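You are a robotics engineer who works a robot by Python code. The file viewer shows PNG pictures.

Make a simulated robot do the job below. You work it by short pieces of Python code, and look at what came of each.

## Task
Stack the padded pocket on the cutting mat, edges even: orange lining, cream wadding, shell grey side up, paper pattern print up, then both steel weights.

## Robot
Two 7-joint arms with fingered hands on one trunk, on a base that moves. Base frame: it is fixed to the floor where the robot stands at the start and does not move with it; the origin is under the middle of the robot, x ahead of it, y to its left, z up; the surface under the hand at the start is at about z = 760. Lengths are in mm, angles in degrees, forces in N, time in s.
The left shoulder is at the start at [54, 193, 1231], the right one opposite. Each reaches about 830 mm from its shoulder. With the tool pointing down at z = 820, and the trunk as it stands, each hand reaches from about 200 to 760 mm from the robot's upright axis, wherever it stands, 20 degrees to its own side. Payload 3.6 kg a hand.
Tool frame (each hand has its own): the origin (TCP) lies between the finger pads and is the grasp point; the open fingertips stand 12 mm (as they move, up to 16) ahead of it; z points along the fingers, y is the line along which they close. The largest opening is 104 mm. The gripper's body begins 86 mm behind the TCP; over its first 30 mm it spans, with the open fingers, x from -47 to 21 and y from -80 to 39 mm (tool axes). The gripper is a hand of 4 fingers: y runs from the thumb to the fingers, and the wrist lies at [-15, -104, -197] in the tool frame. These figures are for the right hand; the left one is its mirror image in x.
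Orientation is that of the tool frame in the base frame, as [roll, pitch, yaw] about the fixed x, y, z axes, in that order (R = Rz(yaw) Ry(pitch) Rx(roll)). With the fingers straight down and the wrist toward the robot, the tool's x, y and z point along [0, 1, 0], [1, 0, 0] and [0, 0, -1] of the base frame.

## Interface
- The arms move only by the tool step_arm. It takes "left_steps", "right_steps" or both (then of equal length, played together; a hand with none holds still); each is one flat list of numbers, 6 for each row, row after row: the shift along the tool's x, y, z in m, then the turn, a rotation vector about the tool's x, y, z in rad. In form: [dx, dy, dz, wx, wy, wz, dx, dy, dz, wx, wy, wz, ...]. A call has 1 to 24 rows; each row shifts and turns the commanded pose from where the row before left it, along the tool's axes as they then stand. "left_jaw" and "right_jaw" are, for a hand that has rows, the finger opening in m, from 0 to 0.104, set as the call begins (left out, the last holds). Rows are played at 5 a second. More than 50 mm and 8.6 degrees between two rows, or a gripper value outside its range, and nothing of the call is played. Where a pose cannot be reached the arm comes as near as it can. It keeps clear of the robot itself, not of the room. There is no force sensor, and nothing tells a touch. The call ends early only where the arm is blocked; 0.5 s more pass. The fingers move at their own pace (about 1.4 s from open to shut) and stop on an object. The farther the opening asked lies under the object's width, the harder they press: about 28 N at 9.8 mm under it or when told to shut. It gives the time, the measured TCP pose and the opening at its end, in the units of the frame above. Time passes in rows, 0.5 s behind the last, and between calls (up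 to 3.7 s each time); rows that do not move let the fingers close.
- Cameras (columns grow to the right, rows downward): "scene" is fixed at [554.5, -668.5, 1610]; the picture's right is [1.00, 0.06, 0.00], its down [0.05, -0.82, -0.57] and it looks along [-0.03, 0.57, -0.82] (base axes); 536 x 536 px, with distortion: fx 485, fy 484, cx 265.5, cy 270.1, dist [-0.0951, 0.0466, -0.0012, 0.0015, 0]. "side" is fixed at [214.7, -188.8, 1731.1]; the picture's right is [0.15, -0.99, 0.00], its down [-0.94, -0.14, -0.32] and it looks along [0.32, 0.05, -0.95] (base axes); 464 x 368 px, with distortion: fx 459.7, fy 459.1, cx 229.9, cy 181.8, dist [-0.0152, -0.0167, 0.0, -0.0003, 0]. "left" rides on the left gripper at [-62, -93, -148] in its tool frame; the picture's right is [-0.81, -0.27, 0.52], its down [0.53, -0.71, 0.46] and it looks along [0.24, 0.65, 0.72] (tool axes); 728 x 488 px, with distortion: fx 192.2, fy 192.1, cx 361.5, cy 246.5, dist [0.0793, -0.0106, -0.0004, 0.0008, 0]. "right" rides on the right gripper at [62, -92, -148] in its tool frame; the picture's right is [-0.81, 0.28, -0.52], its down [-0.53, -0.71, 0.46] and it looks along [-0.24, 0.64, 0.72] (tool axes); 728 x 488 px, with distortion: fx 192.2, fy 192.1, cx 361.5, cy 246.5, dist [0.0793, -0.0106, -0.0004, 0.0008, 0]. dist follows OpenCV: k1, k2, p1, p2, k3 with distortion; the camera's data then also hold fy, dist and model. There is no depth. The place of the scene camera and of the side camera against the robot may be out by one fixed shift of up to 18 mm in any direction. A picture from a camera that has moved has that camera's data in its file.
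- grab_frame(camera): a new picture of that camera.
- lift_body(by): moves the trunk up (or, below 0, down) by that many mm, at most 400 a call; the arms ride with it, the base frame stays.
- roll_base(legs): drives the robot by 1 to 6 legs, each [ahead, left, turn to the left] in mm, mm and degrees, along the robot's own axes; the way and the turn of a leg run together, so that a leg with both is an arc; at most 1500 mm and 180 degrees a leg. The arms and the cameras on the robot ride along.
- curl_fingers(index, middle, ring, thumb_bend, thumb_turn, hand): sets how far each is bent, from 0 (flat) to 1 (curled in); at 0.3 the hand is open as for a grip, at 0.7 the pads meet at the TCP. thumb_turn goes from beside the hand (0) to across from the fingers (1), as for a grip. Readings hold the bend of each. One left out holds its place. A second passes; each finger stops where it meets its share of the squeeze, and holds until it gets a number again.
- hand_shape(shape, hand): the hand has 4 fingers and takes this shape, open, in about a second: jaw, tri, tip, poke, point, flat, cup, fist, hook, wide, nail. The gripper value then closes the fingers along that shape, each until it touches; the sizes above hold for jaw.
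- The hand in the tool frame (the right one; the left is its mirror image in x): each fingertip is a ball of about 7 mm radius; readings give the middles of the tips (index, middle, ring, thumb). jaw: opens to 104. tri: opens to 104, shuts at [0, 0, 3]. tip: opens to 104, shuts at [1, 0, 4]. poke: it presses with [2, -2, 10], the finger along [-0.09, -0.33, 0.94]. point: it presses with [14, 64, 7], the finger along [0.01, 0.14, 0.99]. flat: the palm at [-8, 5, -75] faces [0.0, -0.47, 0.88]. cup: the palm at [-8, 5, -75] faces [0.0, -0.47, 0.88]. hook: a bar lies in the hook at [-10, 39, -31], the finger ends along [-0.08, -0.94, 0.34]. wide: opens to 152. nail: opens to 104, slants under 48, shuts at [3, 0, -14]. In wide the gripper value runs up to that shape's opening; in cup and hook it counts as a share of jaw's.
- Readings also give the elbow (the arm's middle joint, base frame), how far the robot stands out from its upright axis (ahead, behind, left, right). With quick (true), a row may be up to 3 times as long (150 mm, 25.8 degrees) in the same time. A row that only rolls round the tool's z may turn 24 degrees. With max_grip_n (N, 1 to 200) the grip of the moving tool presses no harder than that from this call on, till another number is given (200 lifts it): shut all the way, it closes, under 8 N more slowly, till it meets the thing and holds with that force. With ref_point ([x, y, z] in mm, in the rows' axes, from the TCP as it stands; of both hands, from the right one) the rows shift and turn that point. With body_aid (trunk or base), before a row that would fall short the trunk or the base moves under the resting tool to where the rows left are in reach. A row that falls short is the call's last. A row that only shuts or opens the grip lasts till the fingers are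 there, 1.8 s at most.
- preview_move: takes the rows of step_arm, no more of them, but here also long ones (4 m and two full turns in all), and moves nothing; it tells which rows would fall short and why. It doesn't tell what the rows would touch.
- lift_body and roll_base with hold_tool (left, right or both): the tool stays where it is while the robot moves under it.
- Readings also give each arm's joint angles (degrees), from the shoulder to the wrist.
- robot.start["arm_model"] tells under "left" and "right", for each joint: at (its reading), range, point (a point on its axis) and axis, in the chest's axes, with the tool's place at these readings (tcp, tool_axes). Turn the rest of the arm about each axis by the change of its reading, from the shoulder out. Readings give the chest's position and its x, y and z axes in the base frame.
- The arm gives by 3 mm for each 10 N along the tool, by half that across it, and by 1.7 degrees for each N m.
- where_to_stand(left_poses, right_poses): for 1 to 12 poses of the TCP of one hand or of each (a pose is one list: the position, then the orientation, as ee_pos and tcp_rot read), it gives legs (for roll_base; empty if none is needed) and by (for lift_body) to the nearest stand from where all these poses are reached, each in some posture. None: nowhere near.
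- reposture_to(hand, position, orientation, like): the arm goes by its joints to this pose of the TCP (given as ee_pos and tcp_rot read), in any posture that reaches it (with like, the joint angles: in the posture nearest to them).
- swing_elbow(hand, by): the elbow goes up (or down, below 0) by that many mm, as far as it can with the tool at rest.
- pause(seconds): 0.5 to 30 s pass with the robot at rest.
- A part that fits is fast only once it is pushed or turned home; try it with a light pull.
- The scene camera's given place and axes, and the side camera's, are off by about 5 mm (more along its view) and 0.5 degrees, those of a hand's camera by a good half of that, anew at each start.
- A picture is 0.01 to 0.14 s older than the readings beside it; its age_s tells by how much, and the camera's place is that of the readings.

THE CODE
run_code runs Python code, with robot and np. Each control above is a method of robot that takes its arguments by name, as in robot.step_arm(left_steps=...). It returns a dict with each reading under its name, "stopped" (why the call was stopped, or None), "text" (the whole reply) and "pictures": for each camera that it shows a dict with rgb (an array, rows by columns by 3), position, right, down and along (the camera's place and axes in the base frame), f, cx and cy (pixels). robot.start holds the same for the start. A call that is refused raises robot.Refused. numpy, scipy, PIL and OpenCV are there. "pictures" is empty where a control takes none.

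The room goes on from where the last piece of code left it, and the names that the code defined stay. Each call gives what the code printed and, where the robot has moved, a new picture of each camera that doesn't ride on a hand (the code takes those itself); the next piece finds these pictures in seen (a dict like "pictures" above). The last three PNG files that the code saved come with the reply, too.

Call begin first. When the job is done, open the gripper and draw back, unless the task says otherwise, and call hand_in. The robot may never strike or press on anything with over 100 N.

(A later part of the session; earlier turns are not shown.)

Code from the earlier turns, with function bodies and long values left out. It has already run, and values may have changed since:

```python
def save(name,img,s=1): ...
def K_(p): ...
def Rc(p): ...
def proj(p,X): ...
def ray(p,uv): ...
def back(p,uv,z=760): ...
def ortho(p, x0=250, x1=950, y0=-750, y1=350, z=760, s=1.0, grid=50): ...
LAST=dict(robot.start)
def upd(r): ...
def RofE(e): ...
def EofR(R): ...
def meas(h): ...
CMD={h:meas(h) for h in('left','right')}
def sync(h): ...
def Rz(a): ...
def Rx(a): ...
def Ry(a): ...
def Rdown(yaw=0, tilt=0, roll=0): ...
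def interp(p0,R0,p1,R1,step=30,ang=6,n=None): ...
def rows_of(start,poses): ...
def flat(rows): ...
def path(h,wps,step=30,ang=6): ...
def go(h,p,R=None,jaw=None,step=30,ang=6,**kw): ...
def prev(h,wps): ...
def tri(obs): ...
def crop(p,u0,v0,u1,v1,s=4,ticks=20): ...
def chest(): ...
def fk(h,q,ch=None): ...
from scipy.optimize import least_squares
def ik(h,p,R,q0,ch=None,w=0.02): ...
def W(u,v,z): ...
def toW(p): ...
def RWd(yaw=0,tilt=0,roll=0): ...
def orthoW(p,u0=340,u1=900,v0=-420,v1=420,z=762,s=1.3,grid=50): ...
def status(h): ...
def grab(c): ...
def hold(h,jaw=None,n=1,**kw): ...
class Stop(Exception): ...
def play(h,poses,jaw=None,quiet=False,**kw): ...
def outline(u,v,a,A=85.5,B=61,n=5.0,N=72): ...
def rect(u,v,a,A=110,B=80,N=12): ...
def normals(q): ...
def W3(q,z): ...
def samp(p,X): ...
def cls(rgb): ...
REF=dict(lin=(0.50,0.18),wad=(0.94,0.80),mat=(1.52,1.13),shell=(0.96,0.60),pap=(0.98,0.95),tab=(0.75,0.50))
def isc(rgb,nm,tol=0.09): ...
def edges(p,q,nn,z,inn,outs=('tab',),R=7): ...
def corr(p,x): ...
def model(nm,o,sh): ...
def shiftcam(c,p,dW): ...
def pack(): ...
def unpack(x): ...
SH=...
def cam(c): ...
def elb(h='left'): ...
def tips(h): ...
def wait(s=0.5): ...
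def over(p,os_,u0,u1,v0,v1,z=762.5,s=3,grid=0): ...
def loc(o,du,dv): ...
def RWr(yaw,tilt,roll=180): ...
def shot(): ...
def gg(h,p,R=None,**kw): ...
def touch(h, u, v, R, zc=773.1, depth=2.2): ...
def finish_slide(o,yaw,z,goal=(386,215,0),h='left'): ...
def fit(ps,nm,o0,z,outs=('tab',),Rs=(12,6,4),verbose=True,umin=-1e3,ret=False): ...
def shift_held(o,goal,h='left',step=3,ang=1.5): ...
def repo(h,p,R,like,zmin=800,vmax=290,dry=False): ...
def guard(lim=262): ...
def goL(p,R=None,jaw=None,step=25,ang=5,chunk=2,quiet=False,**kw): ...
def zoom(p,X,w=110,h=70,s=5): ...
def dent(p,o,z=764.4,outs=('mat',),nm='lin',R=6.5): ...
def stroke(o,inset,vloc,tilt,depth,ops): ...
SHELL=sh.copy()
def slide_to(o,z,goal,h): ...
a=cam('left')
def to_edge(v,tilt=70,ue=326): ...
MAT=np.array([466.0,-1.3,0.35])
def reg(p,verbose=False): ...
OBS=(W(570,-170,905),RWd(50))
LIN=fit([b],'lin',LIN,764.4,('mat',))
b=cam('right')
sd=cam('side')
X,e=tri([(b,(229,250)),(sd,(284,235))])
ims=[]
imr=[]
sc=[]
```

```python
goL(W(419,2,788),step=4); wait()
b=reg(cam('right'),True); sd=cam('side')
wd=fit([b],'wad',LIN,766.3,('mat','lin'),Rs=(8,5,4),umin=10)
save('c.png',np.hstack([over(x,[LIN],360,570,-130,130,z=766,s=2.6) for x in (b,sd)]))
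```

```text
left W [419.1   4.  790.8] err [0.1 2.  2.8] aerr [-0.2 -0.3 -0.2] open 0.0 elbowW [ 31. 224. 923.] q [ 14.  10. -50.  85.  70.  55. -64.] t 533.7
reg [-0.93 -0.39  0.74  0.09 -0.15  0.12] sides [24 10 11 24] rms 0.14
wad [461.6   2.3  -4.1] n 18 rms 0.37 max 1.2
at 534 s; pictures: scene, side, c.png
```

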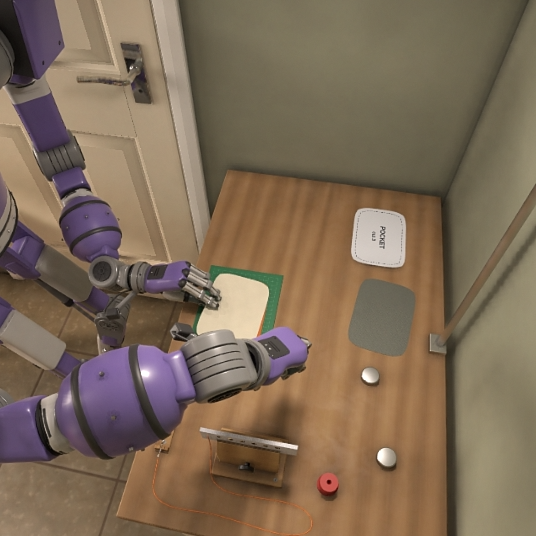

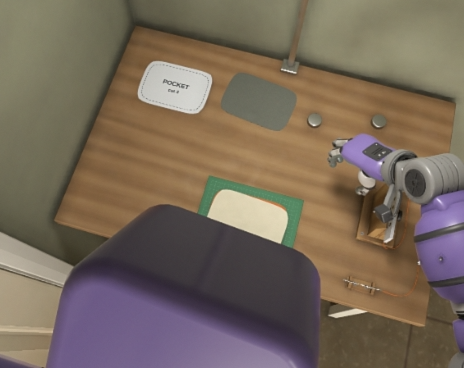

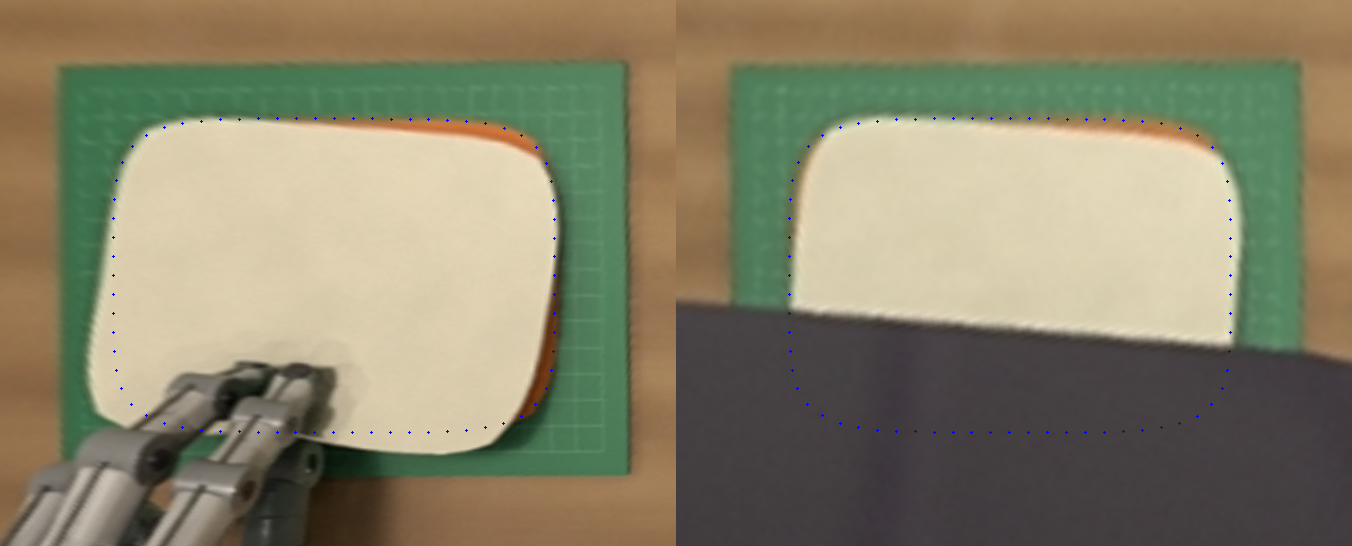

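```python
T=LIN+[-0.8,0,-0.2]
for it in range(3):
    shift_held(wd,T,step=2,ang=1)
    b=reg(cam('right')); wd=fit([b],'wad',T,766.3,('mat','lin'),Rs=(6,4),umin=10)
    if np.hypot(*(wd-T)[:2])<0.9 and abs(wd[2]-T[2])<0.5: break
sd=cam('side')
save('c.png',np.hstack([over(x,[LIN],360,570,-130,130,z=766,s=2.6) for x in (b,sd)]))
```

```text
left W [421.   -0.8 791.6] err [0.3 0.8 3.6] aerr [ 0.2 -0.2 -0.4] open 0.0 elbowW [ 33. 208. 919.] q [ 14.   7. -50.  83.  70.  58. -66.] t 535.4
wad [463.    0.9  -0.2] n 31 rms 0.36 max 1.1
at 536 s; pictures: scene, side, c.png
```

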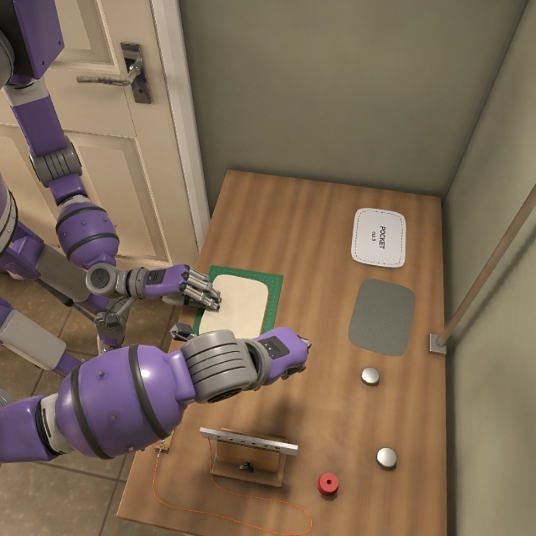

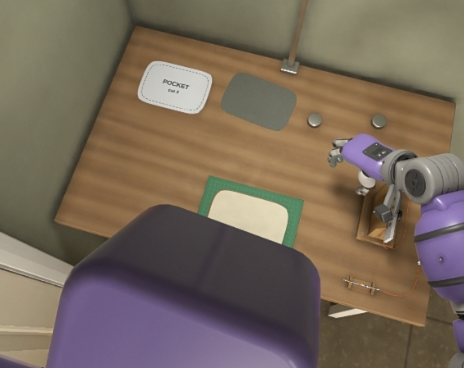

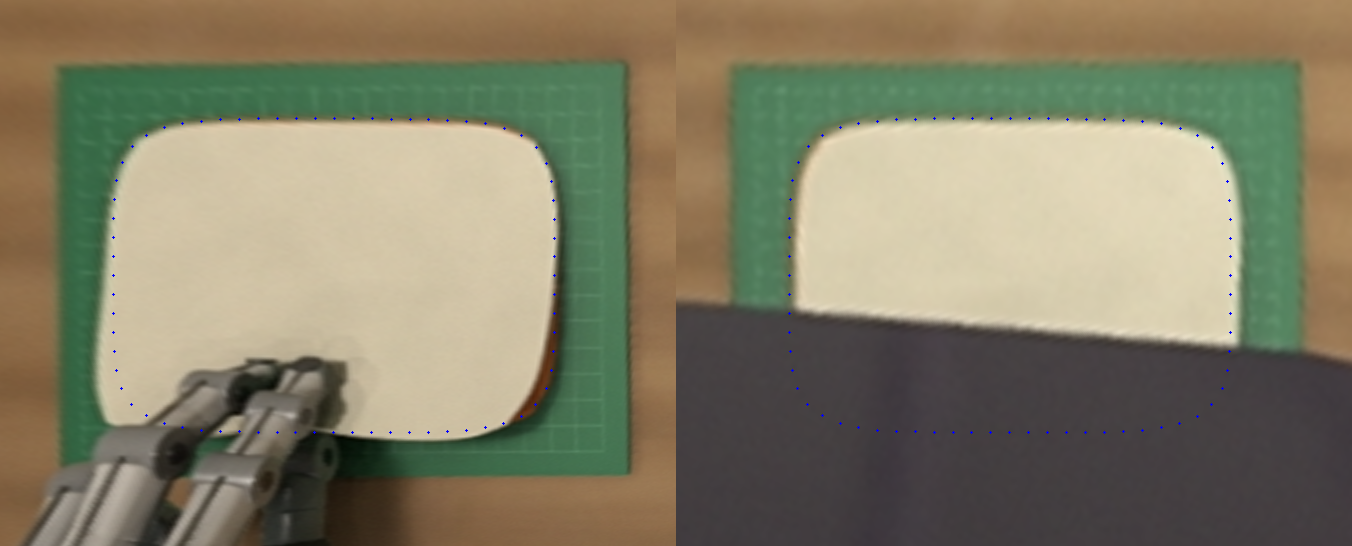

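```python
p=toW(CMD['left'][0]); go('left',W(p[0]+0.5,p[1]+1.6,p[2])); wait()
b=reg(cam('right')); wd=fit([b],'wad',T,766.3,('mat','lin'),Rs=(6,4),umin=10)
def release(back_=32,op=12):
    hold('left',op,3); p=toW(CMD['left'][0]); d=toW(CMD['left'][0]+CMD['left'][1][:,2])-p; d[2]=0; d/=np.linalg.norm(d)
    go('left',W(*(p-d*back_)),step=5,quiet=True); wait()
    go('left',W(*(p-d*back_+[0,10,50])),step=15,quiet=True)
    goL(W(410,130,870),RWd(0,56))
release()
b=reg(cam('right'),True); wd=fit([b],'wad',T,766.3,('mat','lin'),Rs=(6,4)); sd=cam('side')
save('c.png',np.hstack([over(x,[LIN],360,570,-130,130,z=766,s=2.6) for x in (b,sd)]))
repo('left',W(480,130,890),RWd(0,15),[25,3,-10,122,0,-70,10])
goL(W(480,75,830),RWd(0,30)); wait()
a=cam('left'); save('a.png',crop(a,370,170,728,480,3,0))
```

```text
left W [421.1   1.3 792.1] err [-0.1  1.3  4.1] aerr [ 0.3 -0.2 -0.4] open 0.0 elbowW [ 29. 210. 918.] q [ 14.   7. -50.  83.  70.  58. -66.] t 536.5
wad [463.2   1.9  -1.1] n 25 rms 0.31 max 0.9
left W [410.2 129.3 872.8] err [ 0.2 -0.7  2.8] aerr [ 0.  -0.1 -0. ] open 10.3 elbowW [-53. 294. 955.] q [ -4.  22. -27. 117.  82.  34. -75.] t 546.7
reg [-0.25  0.47  0.92 -0.03 -0.05  0.02] sides [24  0 13 24] rms 0.12
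wad [462.5   1.4  -1.7] n 65 rms 0.73 max 1.3
to [ 20.9   2.4 -11.3 124.5  -8.  -72.1  11.2] err 0.0 0.0 min z 874 elbow v 201 297 tool v 11 131
Traceback (most recent call last):
  File "code68", line 12, in <module>
    repo('left',W(480,130,890),RWd(0,15),[25,3,-10,122,0,-70,10])
    ~~~~^^^^^^^^^^^^^^^^^^^^^^^^^^^^^^^^^^^^^^^^^^^^^^^^^^^^^^^^^
  File "code50", line 9, in repo
    if e>1 or min(zs)<zmin or (h=='left' and max(vs)>vmax): raise Stop('path not clear')
                                                            ^^^^^^^^^^^^^^^^^^^^^^^^^^^^
Stop: path not clear
at 547 s; pictures: scene, side, c.png
```

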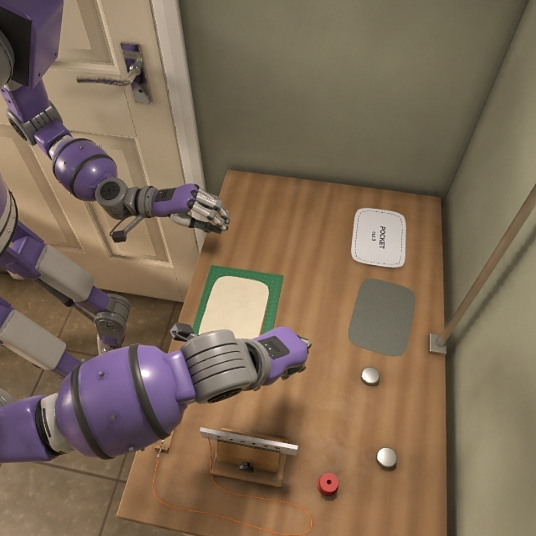

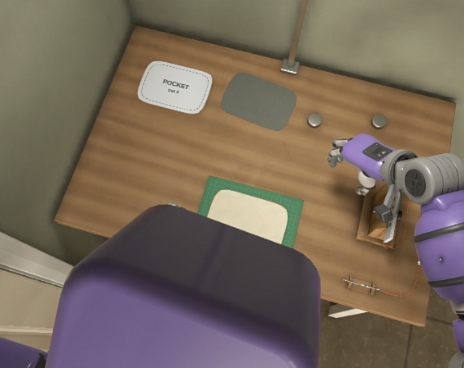

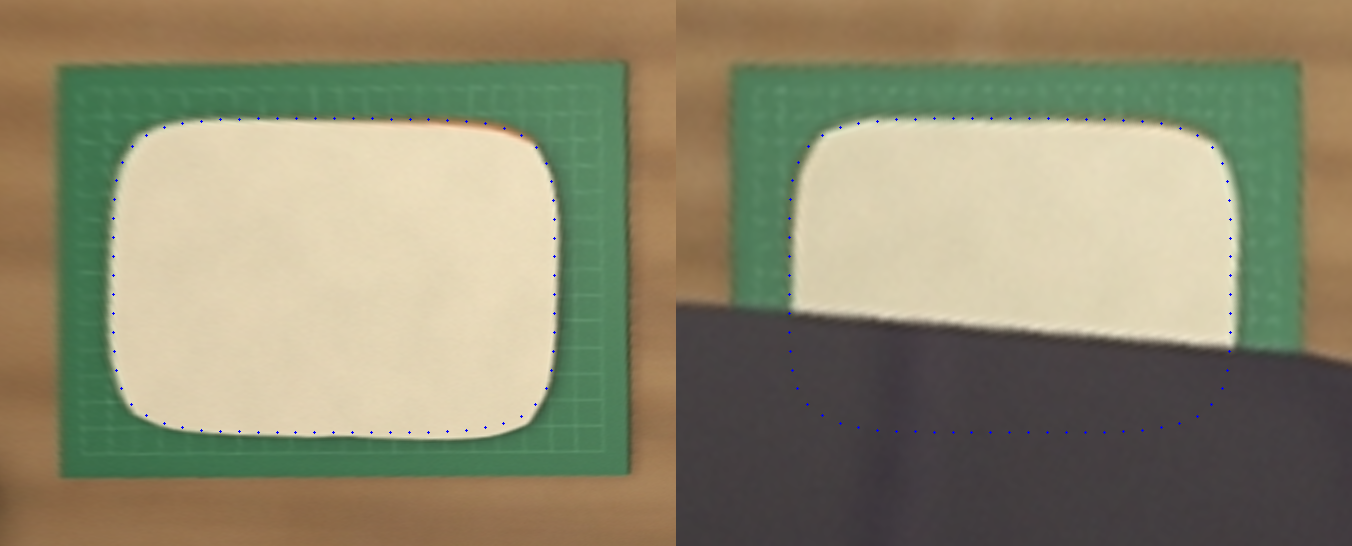

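```python
repo('left',W(480,130,890),RWd(0,15),[25,3,-10,122,0,-70,10],vmax=299)
goL(W(480,75,830),RWd(0,30)); wait()
a=cam('left'); save('a.png',crop(a,370,170,728,480,3,0))
```

```text
to [ 20.9   2.4 -11.3 124.5  -8.  -72.1  11.2] err 0.0 0.0 min z 874 elbow v 201 297 tool v 11 131
left W [479.4 130.  890.6] err [-0.6 -0.   0.6] aerr [-0.1 -0.2  0.1] open 10.3 elbowW [ 83. 231. 926.] q [ 22.   8. -15. 125.  -7. -73.  18.] t 549.5
left W [479.3  75.5 830. ] err [-0.7  0.5  0. ] aerr [-0.2  0.1  0.2] open 10.3 elbowW [ 50. 244. 924.] q [ 16.  12. -30. 112. -36. -47.  47.] t 551.2
at 552 s; pictures: scene, side, a.png
```

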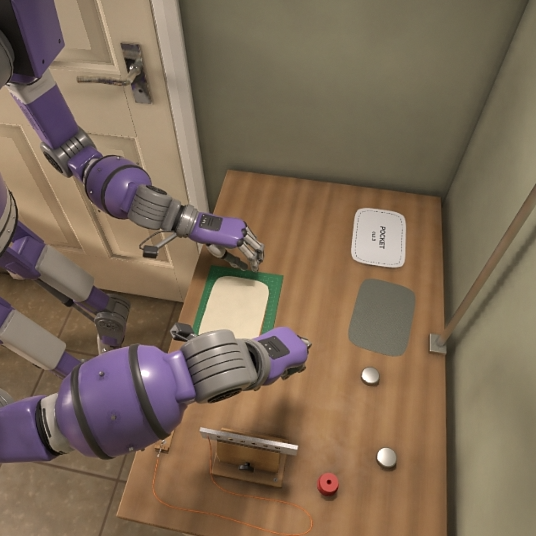

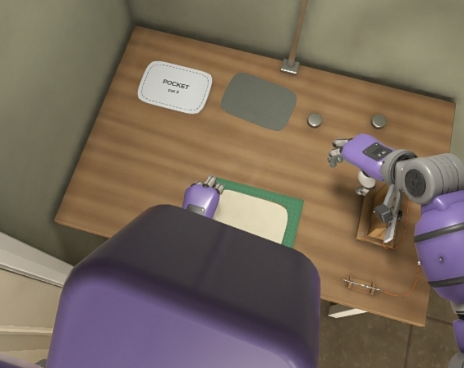

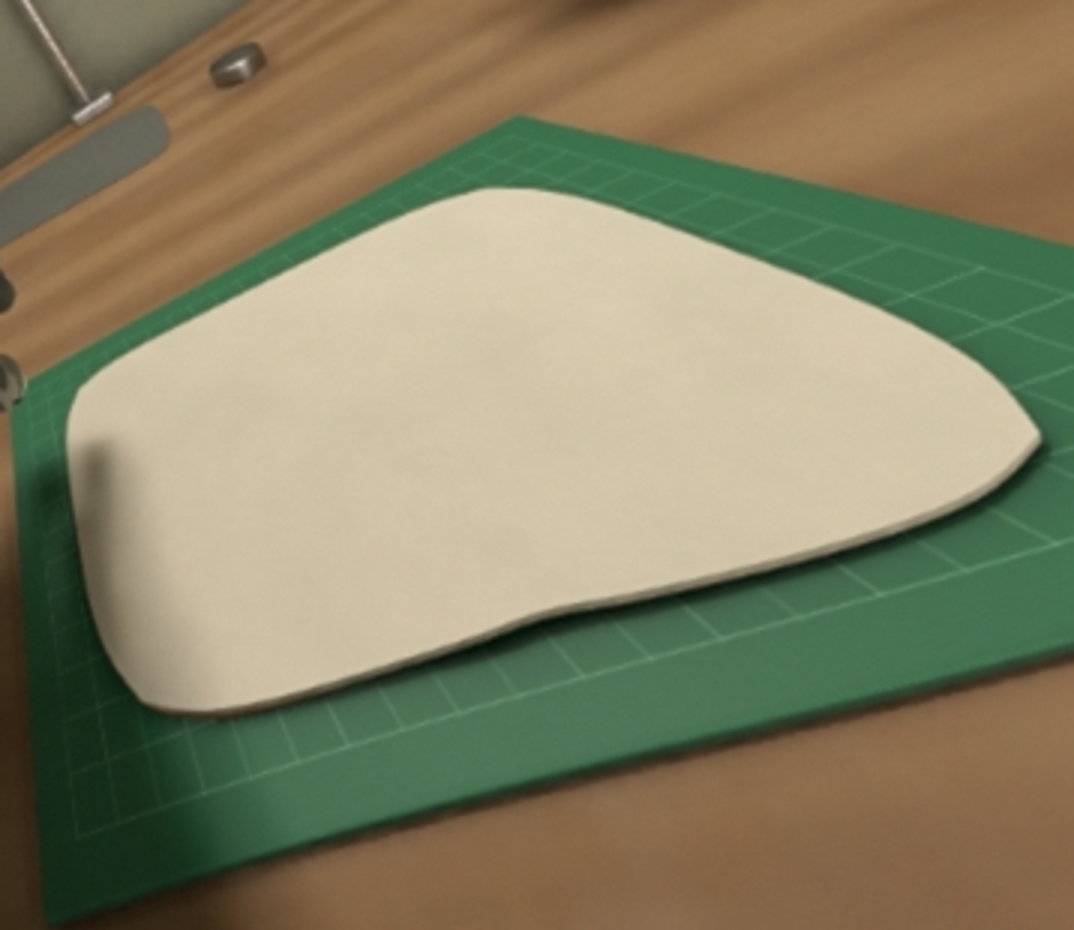

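```python
goL(W(466,15,830),RWd(-15,0.6),jaw=64)
z=touch('left',466,15,RWd(-15,0.6),zc=776.6,depth=1.6); wait()
b0=reg(cam('right')); wd=fit([b0],'wad',wd,766.3,('mat','lin'),Rs=(5,4))
shift_held(wd,LIN+[0.3,0.3,0.1],step=1,ang=0.6)
b=reg(cam('right')); wd=fit([b],'wad',LIN,766.3,('mat','lin'),Rs=(5,4))
save('c.png',np.hstack([over(x,[LIN],360,570,-130,130,z=766,s=2.6) for x in (b0,b)]))
```

```text
left W [465.7  15.3 829.6] err [-0.3  0.3 -0.4] aerr [ 0.1  0.1 -0.3] open 65.5 elbowW [162. 241. 941.] q [ 38.  12. -38. 108.   3. -79.  27.] t 554.9
left W [466.1  14.4 775.7] err [ 0.1 -0.6  1.4] aerr [ 0.   0.1 -0.3] open 65.1 elbowW [150. 242. 938.] q [ 35.  12. -39. 100.   1. -69.  27.] t 558.8
 offsets [ 1.2  0.9 -0.1] tips z [771.72 772.33 772.54]
wad [462.1   0.7  -1.3] n 36 rms 0.78 max 1.8
left W [469.6  14.8 776.6] err [ 1.8 -1.4  2.3] aerr [ 0.   0.  -0.3] open 61.1 elbowW [147. 238. 937.] q [ 35.  11. -39. 100.   0. -69.  28.] t 560.3
wad [463.3   1.3  -0.2] n 37 rms 0.79 max 2.0
at 561 s; pictures: scene, side, c.png
```

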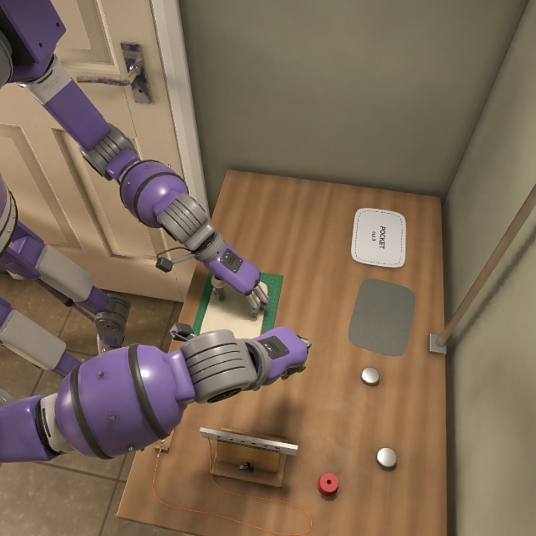

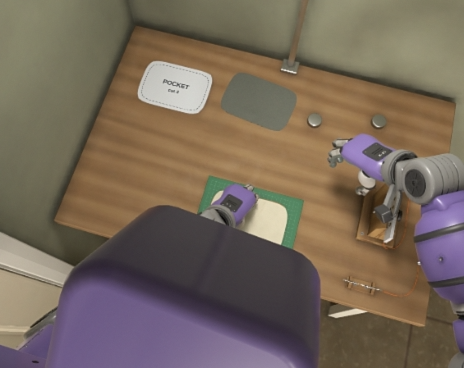

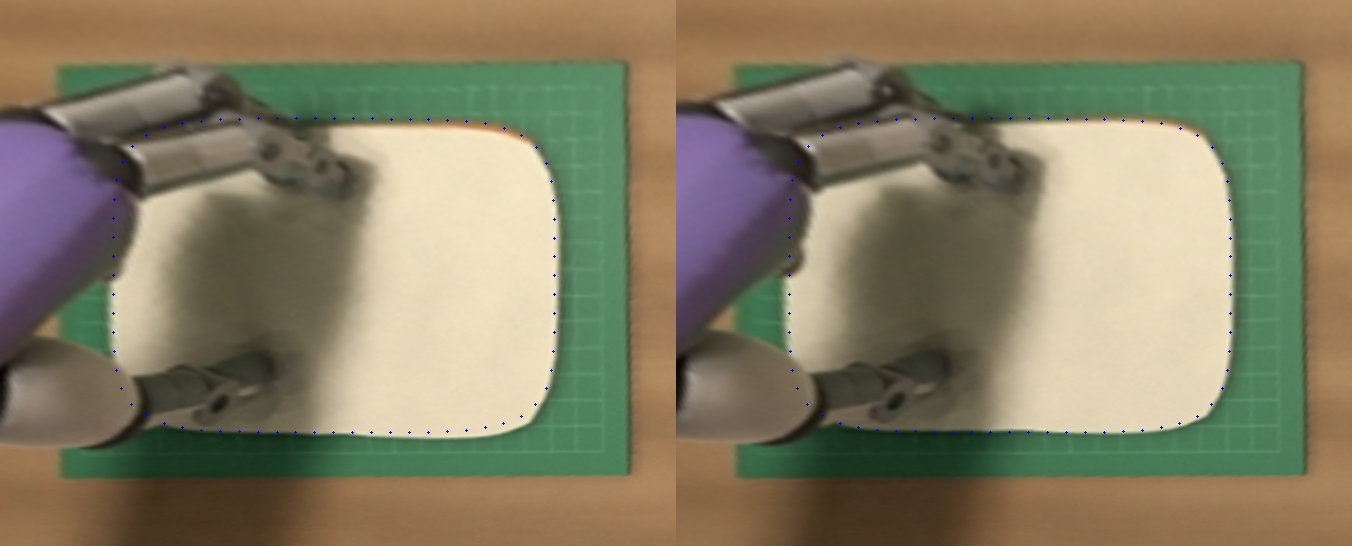

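```python
shift_held(wd,LIN+[0.1,0.1,0.0],step=1,ang=0.6)
p=toW(CMD['left'][0]); go('left',W(p[0],p[1],800),step=5,quiet=True)
goL(W(480,75,830),RWd(0,28),jaw=20); wait(); a=cam('left')
goL(W(520,170,860),RWd(-10,5),jaw=42); wait(); a2=reg(cam('left'),True)
b=reg(cam('right'),True); WAD=fit([b],'wad',LIN,766.3,('mat','lin'),Rs=(5,4)); fit([a2],'wad',LIN,766.3,('mat','lin'),Rs=(5,4))
sd=cam('side'); s_=cam('scene')
save('c.png',np.vstack([np.hstack([orthoW(x,380,550,-115,115,z=765.5,s=3,grid=0) for x in xs]) for xs in((b,sd),(a2,s_))]))
save('a.png',crop(a,370,170,728,480,3,0))
```

```text
left W [469.   15.4 777.6] err [ 0.5 -1.2  3.3] aerr [ 0.   0.  -0.3] open 60.4 elbowW [147. 238. 937.] q [ 35.  11. -39. 100.   0. -69.  28.] t 561.4
left W [479.8  75.6 830.3] err [-0.2  0.6  0.3] aerr [ 0.   0.  -0.2] open 21.3 elbowW [ 39. 223. 921.] q [ 15.   8. -26. 113. -32. -46.  38.] t 567.8
left W [519.9 170.6 860.8] err [-0.1  0.6  0.8] aerr [ 0.1 -0.1 -0.3] open 41.9 elbowW [143. 280. 945.] q [ 34.  17. -12. 109.  16. -75.   7.] t 572.5
reg [ 0.17  0.33 -1.52  0.   -0.1  -0.01] sides [19 19  9  0] rms 0.12
reg [-0.33  0.47  0.93 -0.03 -0.05  0.  ] sides [24  0  8 24] rms 0.13
wad [465.    1.7  -0.6] n 60 rms 0.75 max 1.6
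wad [466.   -1.1   0.4] n 52 rms 0.5 max 1.0
at 573 s; pictures: scene, side, c.png, a.png
```

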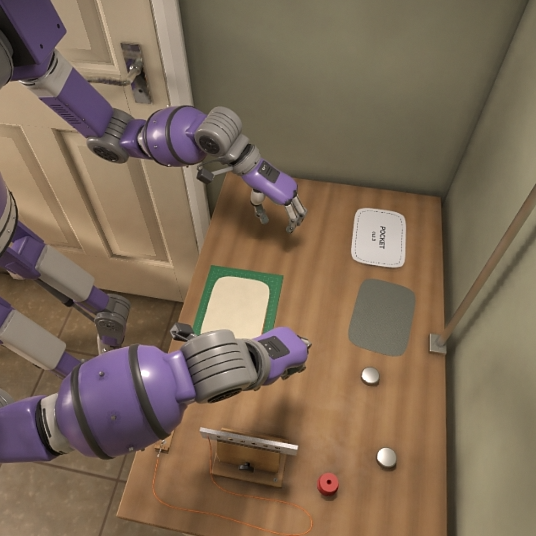

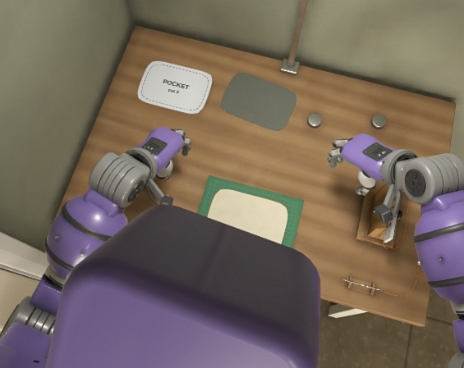

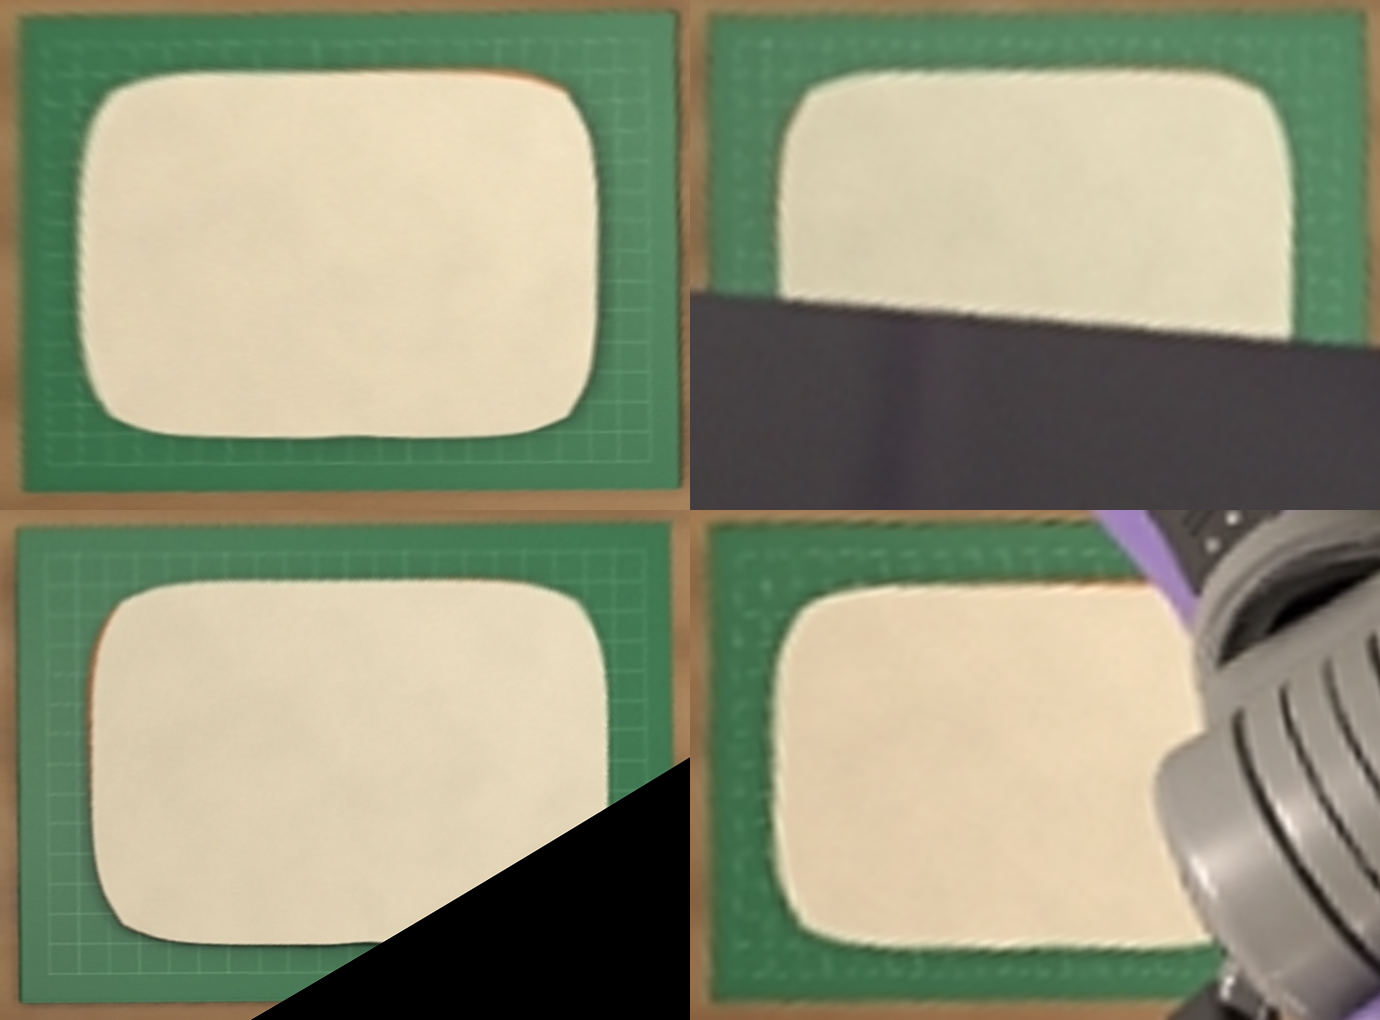

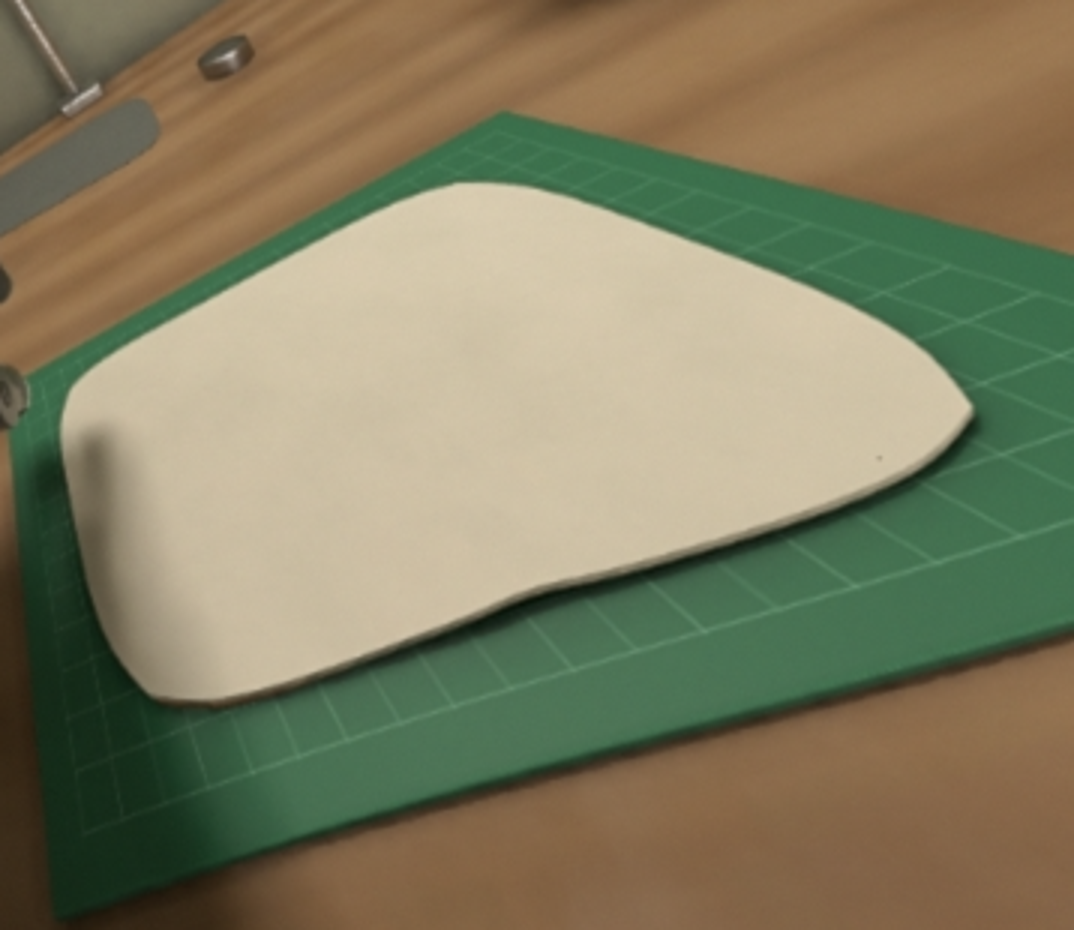

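```python
def fitz(ps,nm,o0,z0,outs,umin=-1e3,R=5,umax=1e3):
    x=np.r_[o0,z0]; q0,_=model('lin',[0,0,0],SH); keep=(q0[:,0]>umin)&(q0[:,0]<umax)
    for _ in range(2):
        q,nn=model('lin',x[:3],SH); ob=[]
        for p in ps:
            idx,uv=edges(p,q,nn,x[3],nm,outs,R)
            if len(idx) and keep[idx].any(): k=keep[idx]; ob.append((p,idx[k],ray(p,uv[k])))
        def f(x):
            q,nn=model('lin',x[:3],SH); out=[]
            for p,idx,d in ob:
                X=toW(p['position']+d*((x[3]-p['position'][2])/d[:,2])[:,None])[:,:2]; out.append(((X-q[idx])*nn[idx]).sum(1)-x[4])
            return np.concatenate(out)
        s=least_squares(f,np.r_[x[:4],0],loss='soft_l1'); x=s.x
    print(nm,'pose',x[:3].round(2),'z',x[3].round(1),'bloom',x[4].round(1),'n',[len(o[1]) for o in ob],'rms',np.sqrt(np.mean(f(x)**2)).round(2)); return x
x=fitz([b,a2],'wad',WAD,766.3,('mat','lin'))
go('right',W(600,-140,900),RWd(20),quiet=True)
goL(W(640,120,860),RWd(0,0.5),jaw=44)
r=upd(robot.lift_body(by=-150,hold_tool='both')); print(r['stopped']); sync('left'); sync('right')
goL(W(742,72,825),RWd(-5,0.5)); wait()
sh=fit([cam('left'),cam('right')],'grey',SHELL,762.4)
```

```text
wad pose [465.11  -0.12   0.04] z 768.8 bloom -0.1 n [55, 45] rms 0.41
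left W [641.5 119.5 860. ] err [ 1.5 -0.5  0. ] aerr [-0.1  0.2 -0. ] open 44.3 elbowW [ 270.  239. 1009.] q [ 61.  11. -28.  73.  11. -70.  25.] t 577.8
None
left W [741.3  70.3 824.9] err [-0.7 -1.7 -0.1] aerr [-0.  -0.1 -0.2] open 44.3 elbowW [372. 197. 958.] q [ 97.   3. -33.  52.  20. -72.  19.] t 583.1
grey [759.9  49.4  -8.1] n 62 rms 0.51 max 1.2
at 584 s; pictures: scene, side
```

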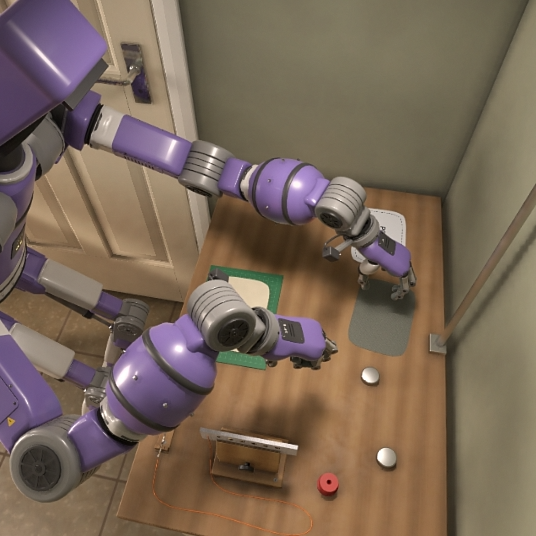

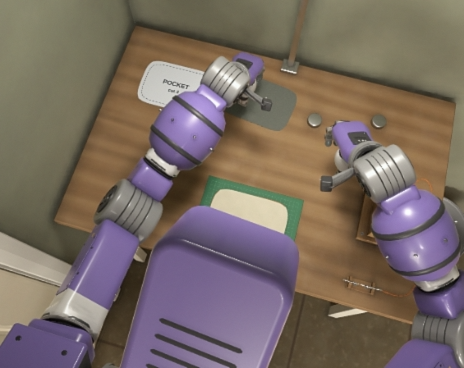

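```python
c=loc(sh,-14,20)
z=touch('left',*c,RWd(-5,0.3),zc=773.1,depth=2.4)
for g in[(690,55,-3),(616,65,0)]:
    slide_to(sh,z,g,'left'); sh=fit([cam('left')],'grey',g,762.4)
p=toW(CMD['left'][0]); go('left',W(p[0],p[1],830),step=12)
r=upd(robot.lift_body(by=150,hold_tool='both')); print(r['stopped']); sync('left'); sync('right'); status('left')
sh=fit([cam('left'),cam('right')],'grey',sh,762.4)
```

```text
left W [748.9  70.3 771.1] err [ 0.1 -0.9 -1.3] aerr [-0.1  0.1 -0.1] open 44.3 elbowW [371. 187. 954.] q [ 96.   1. -33.  42.  19. -62.  18.] t 587.6
 offsets [-1.5 -1.9 -1.6] tips z [767.52 767.38 768.19]
left W [675.9  75.4 771.8] err [-1.1 -0.3 -0.6] aerr [-0.5  0.2 -0.3] open 45.4 elbowW [329. 227. 887.] q [ 81.   9. -35.  76.  14. -79.  31.] t 590.2
grey [688.1  55.9  -1.9] n 52 rms 0.29 max 0.8
left W [605.   82.8 771. ] err [ 0.7 -1.7 -1.4] aerr [-0.4 -0.1 -0.2] open 44.7 elbowW [291. 264. 855.] q [ 72.  16. -36.  98.  13. -89.  39.] t 592.7
grey [617.7  62.6  -0.5] n 44 rms 0.47 max 1.2
left W [604.6  84.5 828. ] err [ 0.2  0.1 -2. ] aerr [-0.3  0.1 -0.3] open 44.8 elbowW [313. 264. 873.] q [ 77.  15. -34. 100.  15. -97.  37.] t 594.2
None
left W [605.3  84.3 825.4] err [0. 0. 0.] aerr [0. 0. 0.] open 44.8 elbowW [ 256.  253. 1001.] q [ 59.  15. -42.  78.  11. -70.  40.] t 597.1
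grey [615.6  65.5  -0.1] n 93 rms 0.36 max 1.0
at 597 s; pictures: scene, side
```

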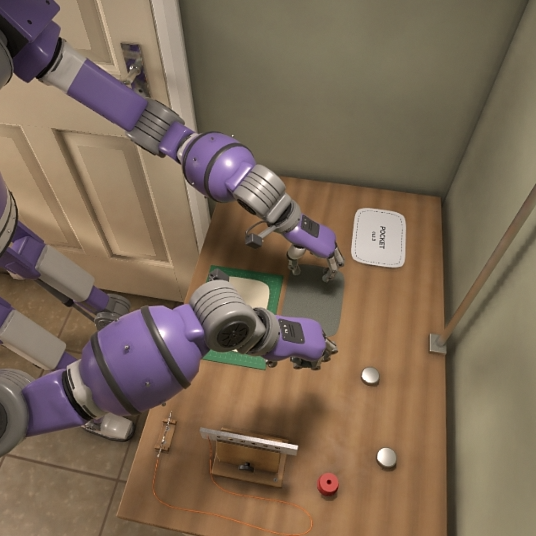

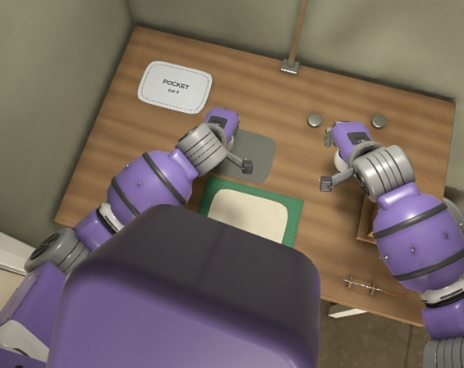

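```python
c=loc(sh,16,3)
goL(W(*c,820),RWd(10,0.4),jaw=44)
z=touch('left',*c,RWd(10,0.4),zc=773.1,depth=2.4)
for g in[(614,140,0),(612,218,0),(520,217,0),(430,215,0)]:
    slide_to(sh,z,g,'left'); sh=fit([cam('left')],'grey',g,762.4)
finish_slide(sh,0,z,goal=(385,215,0))
a=cam('left'); sh=fit([a,cam('scene')],'grey',[385,215,0],762.4)
to_edge(sh[1],ue=sh[0]-60)
go('right',W(470,-70,890),RWd(60))
a2=cam('left'); print(tips('left')[[0,1,3]])
save('a.png',np.hstack([over(a,[sh],300,470,110,320,s=2.5)[:420],crop(a2,320,200,480,340,3,0)]))
```

```text
left W [631.1  68.6 820.5] err [-0.4  0.1  0.5] aerr [ 0.1  0.  -0. ] open 44.8 elbowW [ 276.  211. 1011.] q [ 63.   7. -42.  67.   4. -70.  48.] t 598.0
left W [631.4  68.3 772.2] err [-0.2 -0.3  3. ] aerr [ 0.  -0.1  0.3] open 44.8 elbowW [ 270.  201. 1009.] q [ 62.   5. -42.  57.   1. -61.  49.] t 602.0
 offsets [0.7 1.4 2.3] tips z [768.75 768.65 768.24]
left W [629.6 145.1 771.8] err [-0.4  2.1  2.6] aerr [0.2 0.2 0.3] open 44.7 elbowW [ 258.  254. 1005.] q [ 60.  14. -40.  63.   8. -59.  44.] t 604.5
grey [614.2 138.7  -2.4] n 48 rms 0.4 max 0.8
left W [625.7 224.1 772.9] err [-1.9  1.2  3.7] aerr [ 0.  -0.   0.4] open 44.3 elbowW [234. 267. 990.] q [ 54.  16. -23.  65.   6. -58.  31.] t 608.7
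grey [613.5 217.   -2.5] n 49 rms 0.51 max 1.1
left W [532.7 222.7 773.4] err [-1.2 -0.9  4.2] aerr [ 0.2 -0.1 -0. ] open 43.5 elbowW [142. 259. 941.] q [ 34.  13. -11.  93.  -2. -68.  28.] t 613.5
grey [530.3 217.4   7.2] n 45 rms 0.31 max 0.8
left W [433.1 220.3 773.1] err [-1.3 -0.4  3.9] aerr [ 0.2 -0.2  0.5] open 44.4 elbowW [ 44. 262. 927.] q [ 14.  13.  -5. 113.   1. -68.  19.] t 617.7
grey [438.  217.    2.1] n 50 rms 0.4 max 1.0
left W [380.8 219.3 772.4] err [-0.6  0.5  3.2] aerr [ 0.3 -0.2  0.1] open 44.2 elbowW [-11. 257. 930.] q [  4.  12.  -2. 122.   2. -67.  15.] t 620.9
grey [401.  216.5   1.4] n 25 rms 0.43 max 0.9
left W [327.3 216.4 767.7] err [-1.8 -0.1  3.7] aerr [ 0.3 -0.1  0.4] open 31.1 elbowW [-81. 255. 956.] q [-9. 12. -9. 79. 17. 61. -8.] t 633.0
right W [469.  -71.3 893. ] err [-1.  -1.3  3. ] aerr [ 0.2 -0.1 -0.2] open 56.9 elbowW [ 239. -387. 1069.] q [ 68.  43. -59. 108.  64. -60.  -7.] t 635.4
[[338.29 206.63 785.97]
 [338.37 225.43 786.76]
 [322.47 216.29 745.37]]
at 635 s; pictures: scene, side, a.png
```

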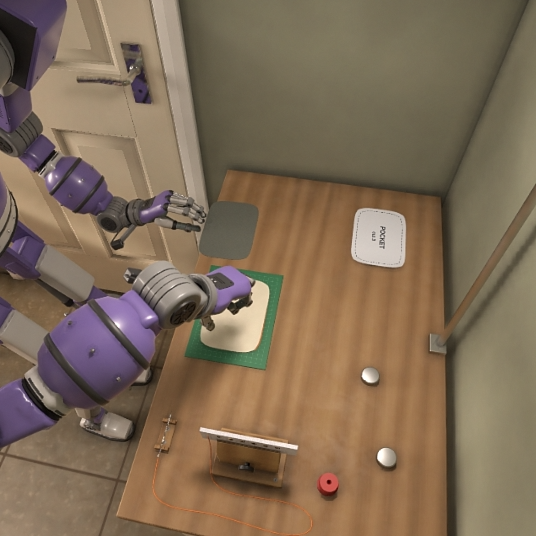

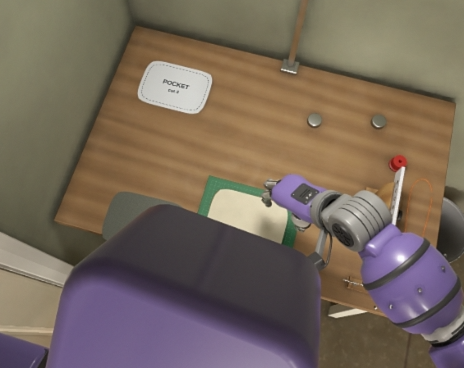

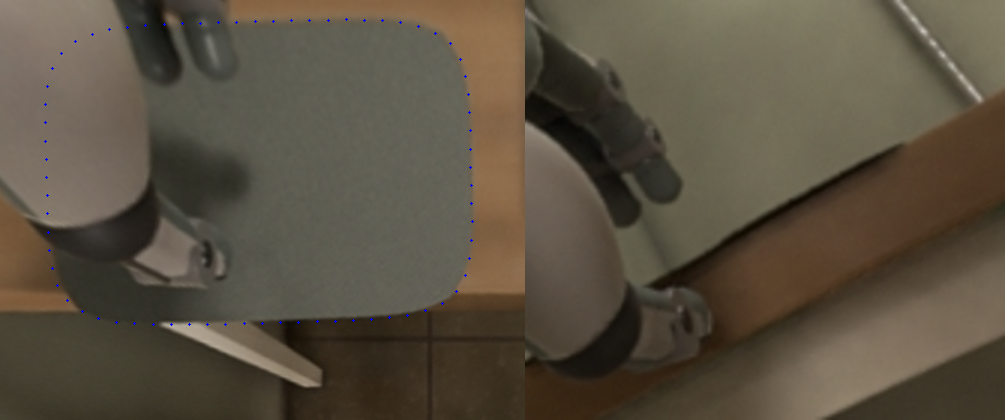

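```python
goL(W(300,216,766),quiet=True); goL(W(300,216,810),quiet=True)
guard(235)
goL(W(335,216,835),RWd(0,25),quiet=True)
goL(W(424,217,820),RWd(10,0.8),jaw=40); wait()
a=cam('left'); sh=fit([a,cam('right')],'grey',sh,762.4); dent(a,sh,762.4,('tab','grey2') if 0 else ('tab',),'grey')
c=loc(sh,22,0)
z=touch('left',*c,RWd(10,0.8),zc=773.1,depth=2.4)
finish_slide(sh,0,z,goal=(384,215,0))
a=cam('left'); sh=fit([a,cam('right')],'grey',[385,215,0],762.4)
save('a.png',over(a,[sh],300,470,110,320,s=4))
```

```text
left W [424.2 215.7 822.4] err [ 0.2 -1.3  2.4] aerr [ 0.  -0.   0.6] open 39.4 elbowW [ 49. 262. 927.] q [ 15.  14.  -5. 123.  -0. -79.  22.] t 646.9
grey [401.2 216.8   1.9] n 70 rms 0.83 max 2.2
dent -50:0.5 -45:0.5 -40:0.6 -35:0.6 -30:0.7 -25:0.6 -20:0.7 -15:0.6
left W [423.2 218.  772.7] err [-0.   0.5  5.4] aerr [ 0.  -0.   0.5] open 39.8 elbowW [ 29. 258. 926.] q [ 12.  13.  -6. 115.  -2. -68.  22.] t 651.1
 offsets [3.7 2.8 3.6] tips z [769.67 769.78 769.61]
left W [406.  213.6 772.5] err [-0.  -1.4  5.2] aerr [-0.1 -0.   0.5] open 39.3 elbowW [ 16. 266. 930.] q [  9.  14.  -6. 118.  -1. -68.  21.] t 652.1
grey [384.7 212.6   1.4] n 62 rms 0.51 max 1.3
at 654 s; pictures: scene, side, a.png
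```

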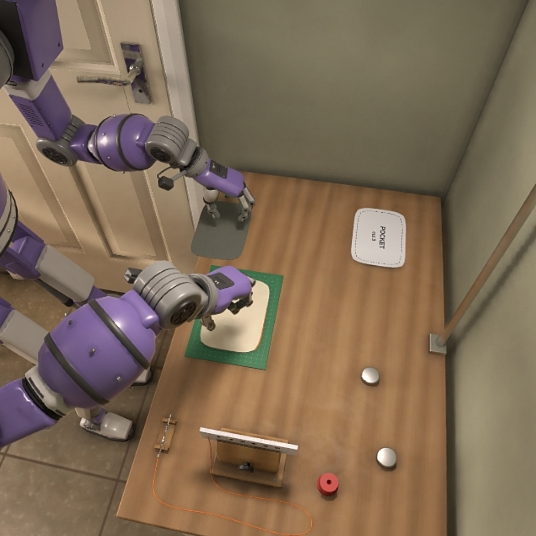

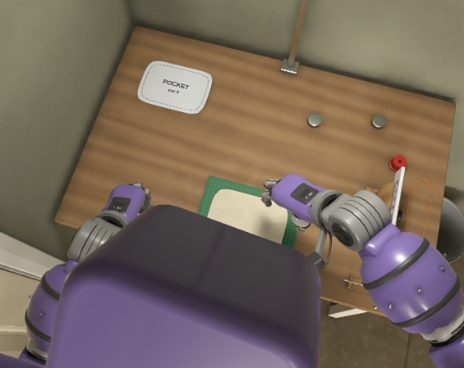

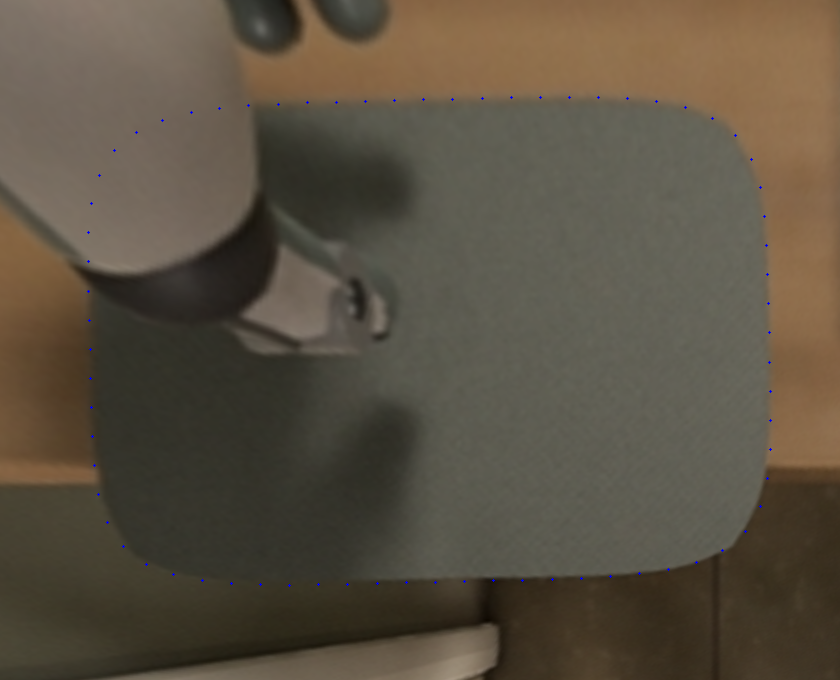

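```python
def pinch(o,N=3,zt=765.3,depth=10):
    ue=o[0]-60.3
    to_edge(o[1],ue=ue)
    err=toW(meas('left')[0])-toW(CMD['left'][0]); err=np.clip(err,-4,4)*0.8
    global ims,imr,sc
    ims=[];imr=[];sc=[]
    go('left',W(*(np.array([min(ue+depth,336),o[1],zt])-err)),step=7); print(tips('left')[[0,1,3]].ravel())
    hold('left',8,3,max_grip_n=N); shot()
    hold('left',0,3); wait(1); status('left'); print(tips('left')[[0,1,3]].ravel(),LAST['left_fingertips']); shot()
    p=toW(CMD['left'][0])
    go('left',W(p[0],p[1],p[2]+12),step=5,quiet=True)
    go('left',W(350,215,810),RWd(0,62),step=8,quiet=True)
    go('left',W(380,215,865),step=10); wait(); shot(); print(LAST['left_fingertips'])
    save('a.png',np.hstack([crop(x,290,170,520,400,2,0) for x in ims])); save('b.png',np.hstack([crop(x,100,0,330,240,2,0) for x in imr]))
pinch(sh)
```

```text
left W [313.2 213.  766.9] err [0.8 0.4 2.9] aerr [ 0.1 -0.1  0.4] open 30.4 elbowW [-91. 239. 958.] q [-12.   9.  -5.  79.  12.  62.  -4.] t 664.6
left W [335.5 212.4 766.3] err [ 1.1 -0.   2.9] aerr [ 0.2 -0.1  0.4] open 30.4 elbowW [-73. 258. 954.] q [ -8.  13. -11.  78.  19.  61.  -9.] t 666.3
[346.52 203.38 785.92 346.64 221.68 785.79 330.14 212.51 744.1 ]
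left W [335.6 212.2 766.6] err [ 1.3 -0.2  3.2] aerr [ 0.1 -0.1  0.4] open 0.0 elbowW [-76. 257. 953.] q [ -8.  13. -11.  78.  19.  61.  -9.] t 670.3
[340.67 202.42 767.66 341.71 221.32 768.86 336.35 212.61 757.09] [[-9.8, 2.7, 4.3], [9.1, 4.2, 5.0], [25.3, -6.3, -61.5], [0.4, -8.7, 3.9]]
left W [380.2 213.7 868.4] err [ 0.2 -1.3  3.4] aerr [-0.1 -0.2  0.6] open 0.0 elbowW [-112.  255.  974.] q [-16.  12.  -2. 113.  25.  26. -16.] t 674.8
[[-9.8, 2.7, 4.3], [9.1, 4.2, 5.0], [25.3, -6.3, -61.5], [0.4, -8.7, 3.9]]
at 675 s; pictures: scene, side, a.png, b.png
```

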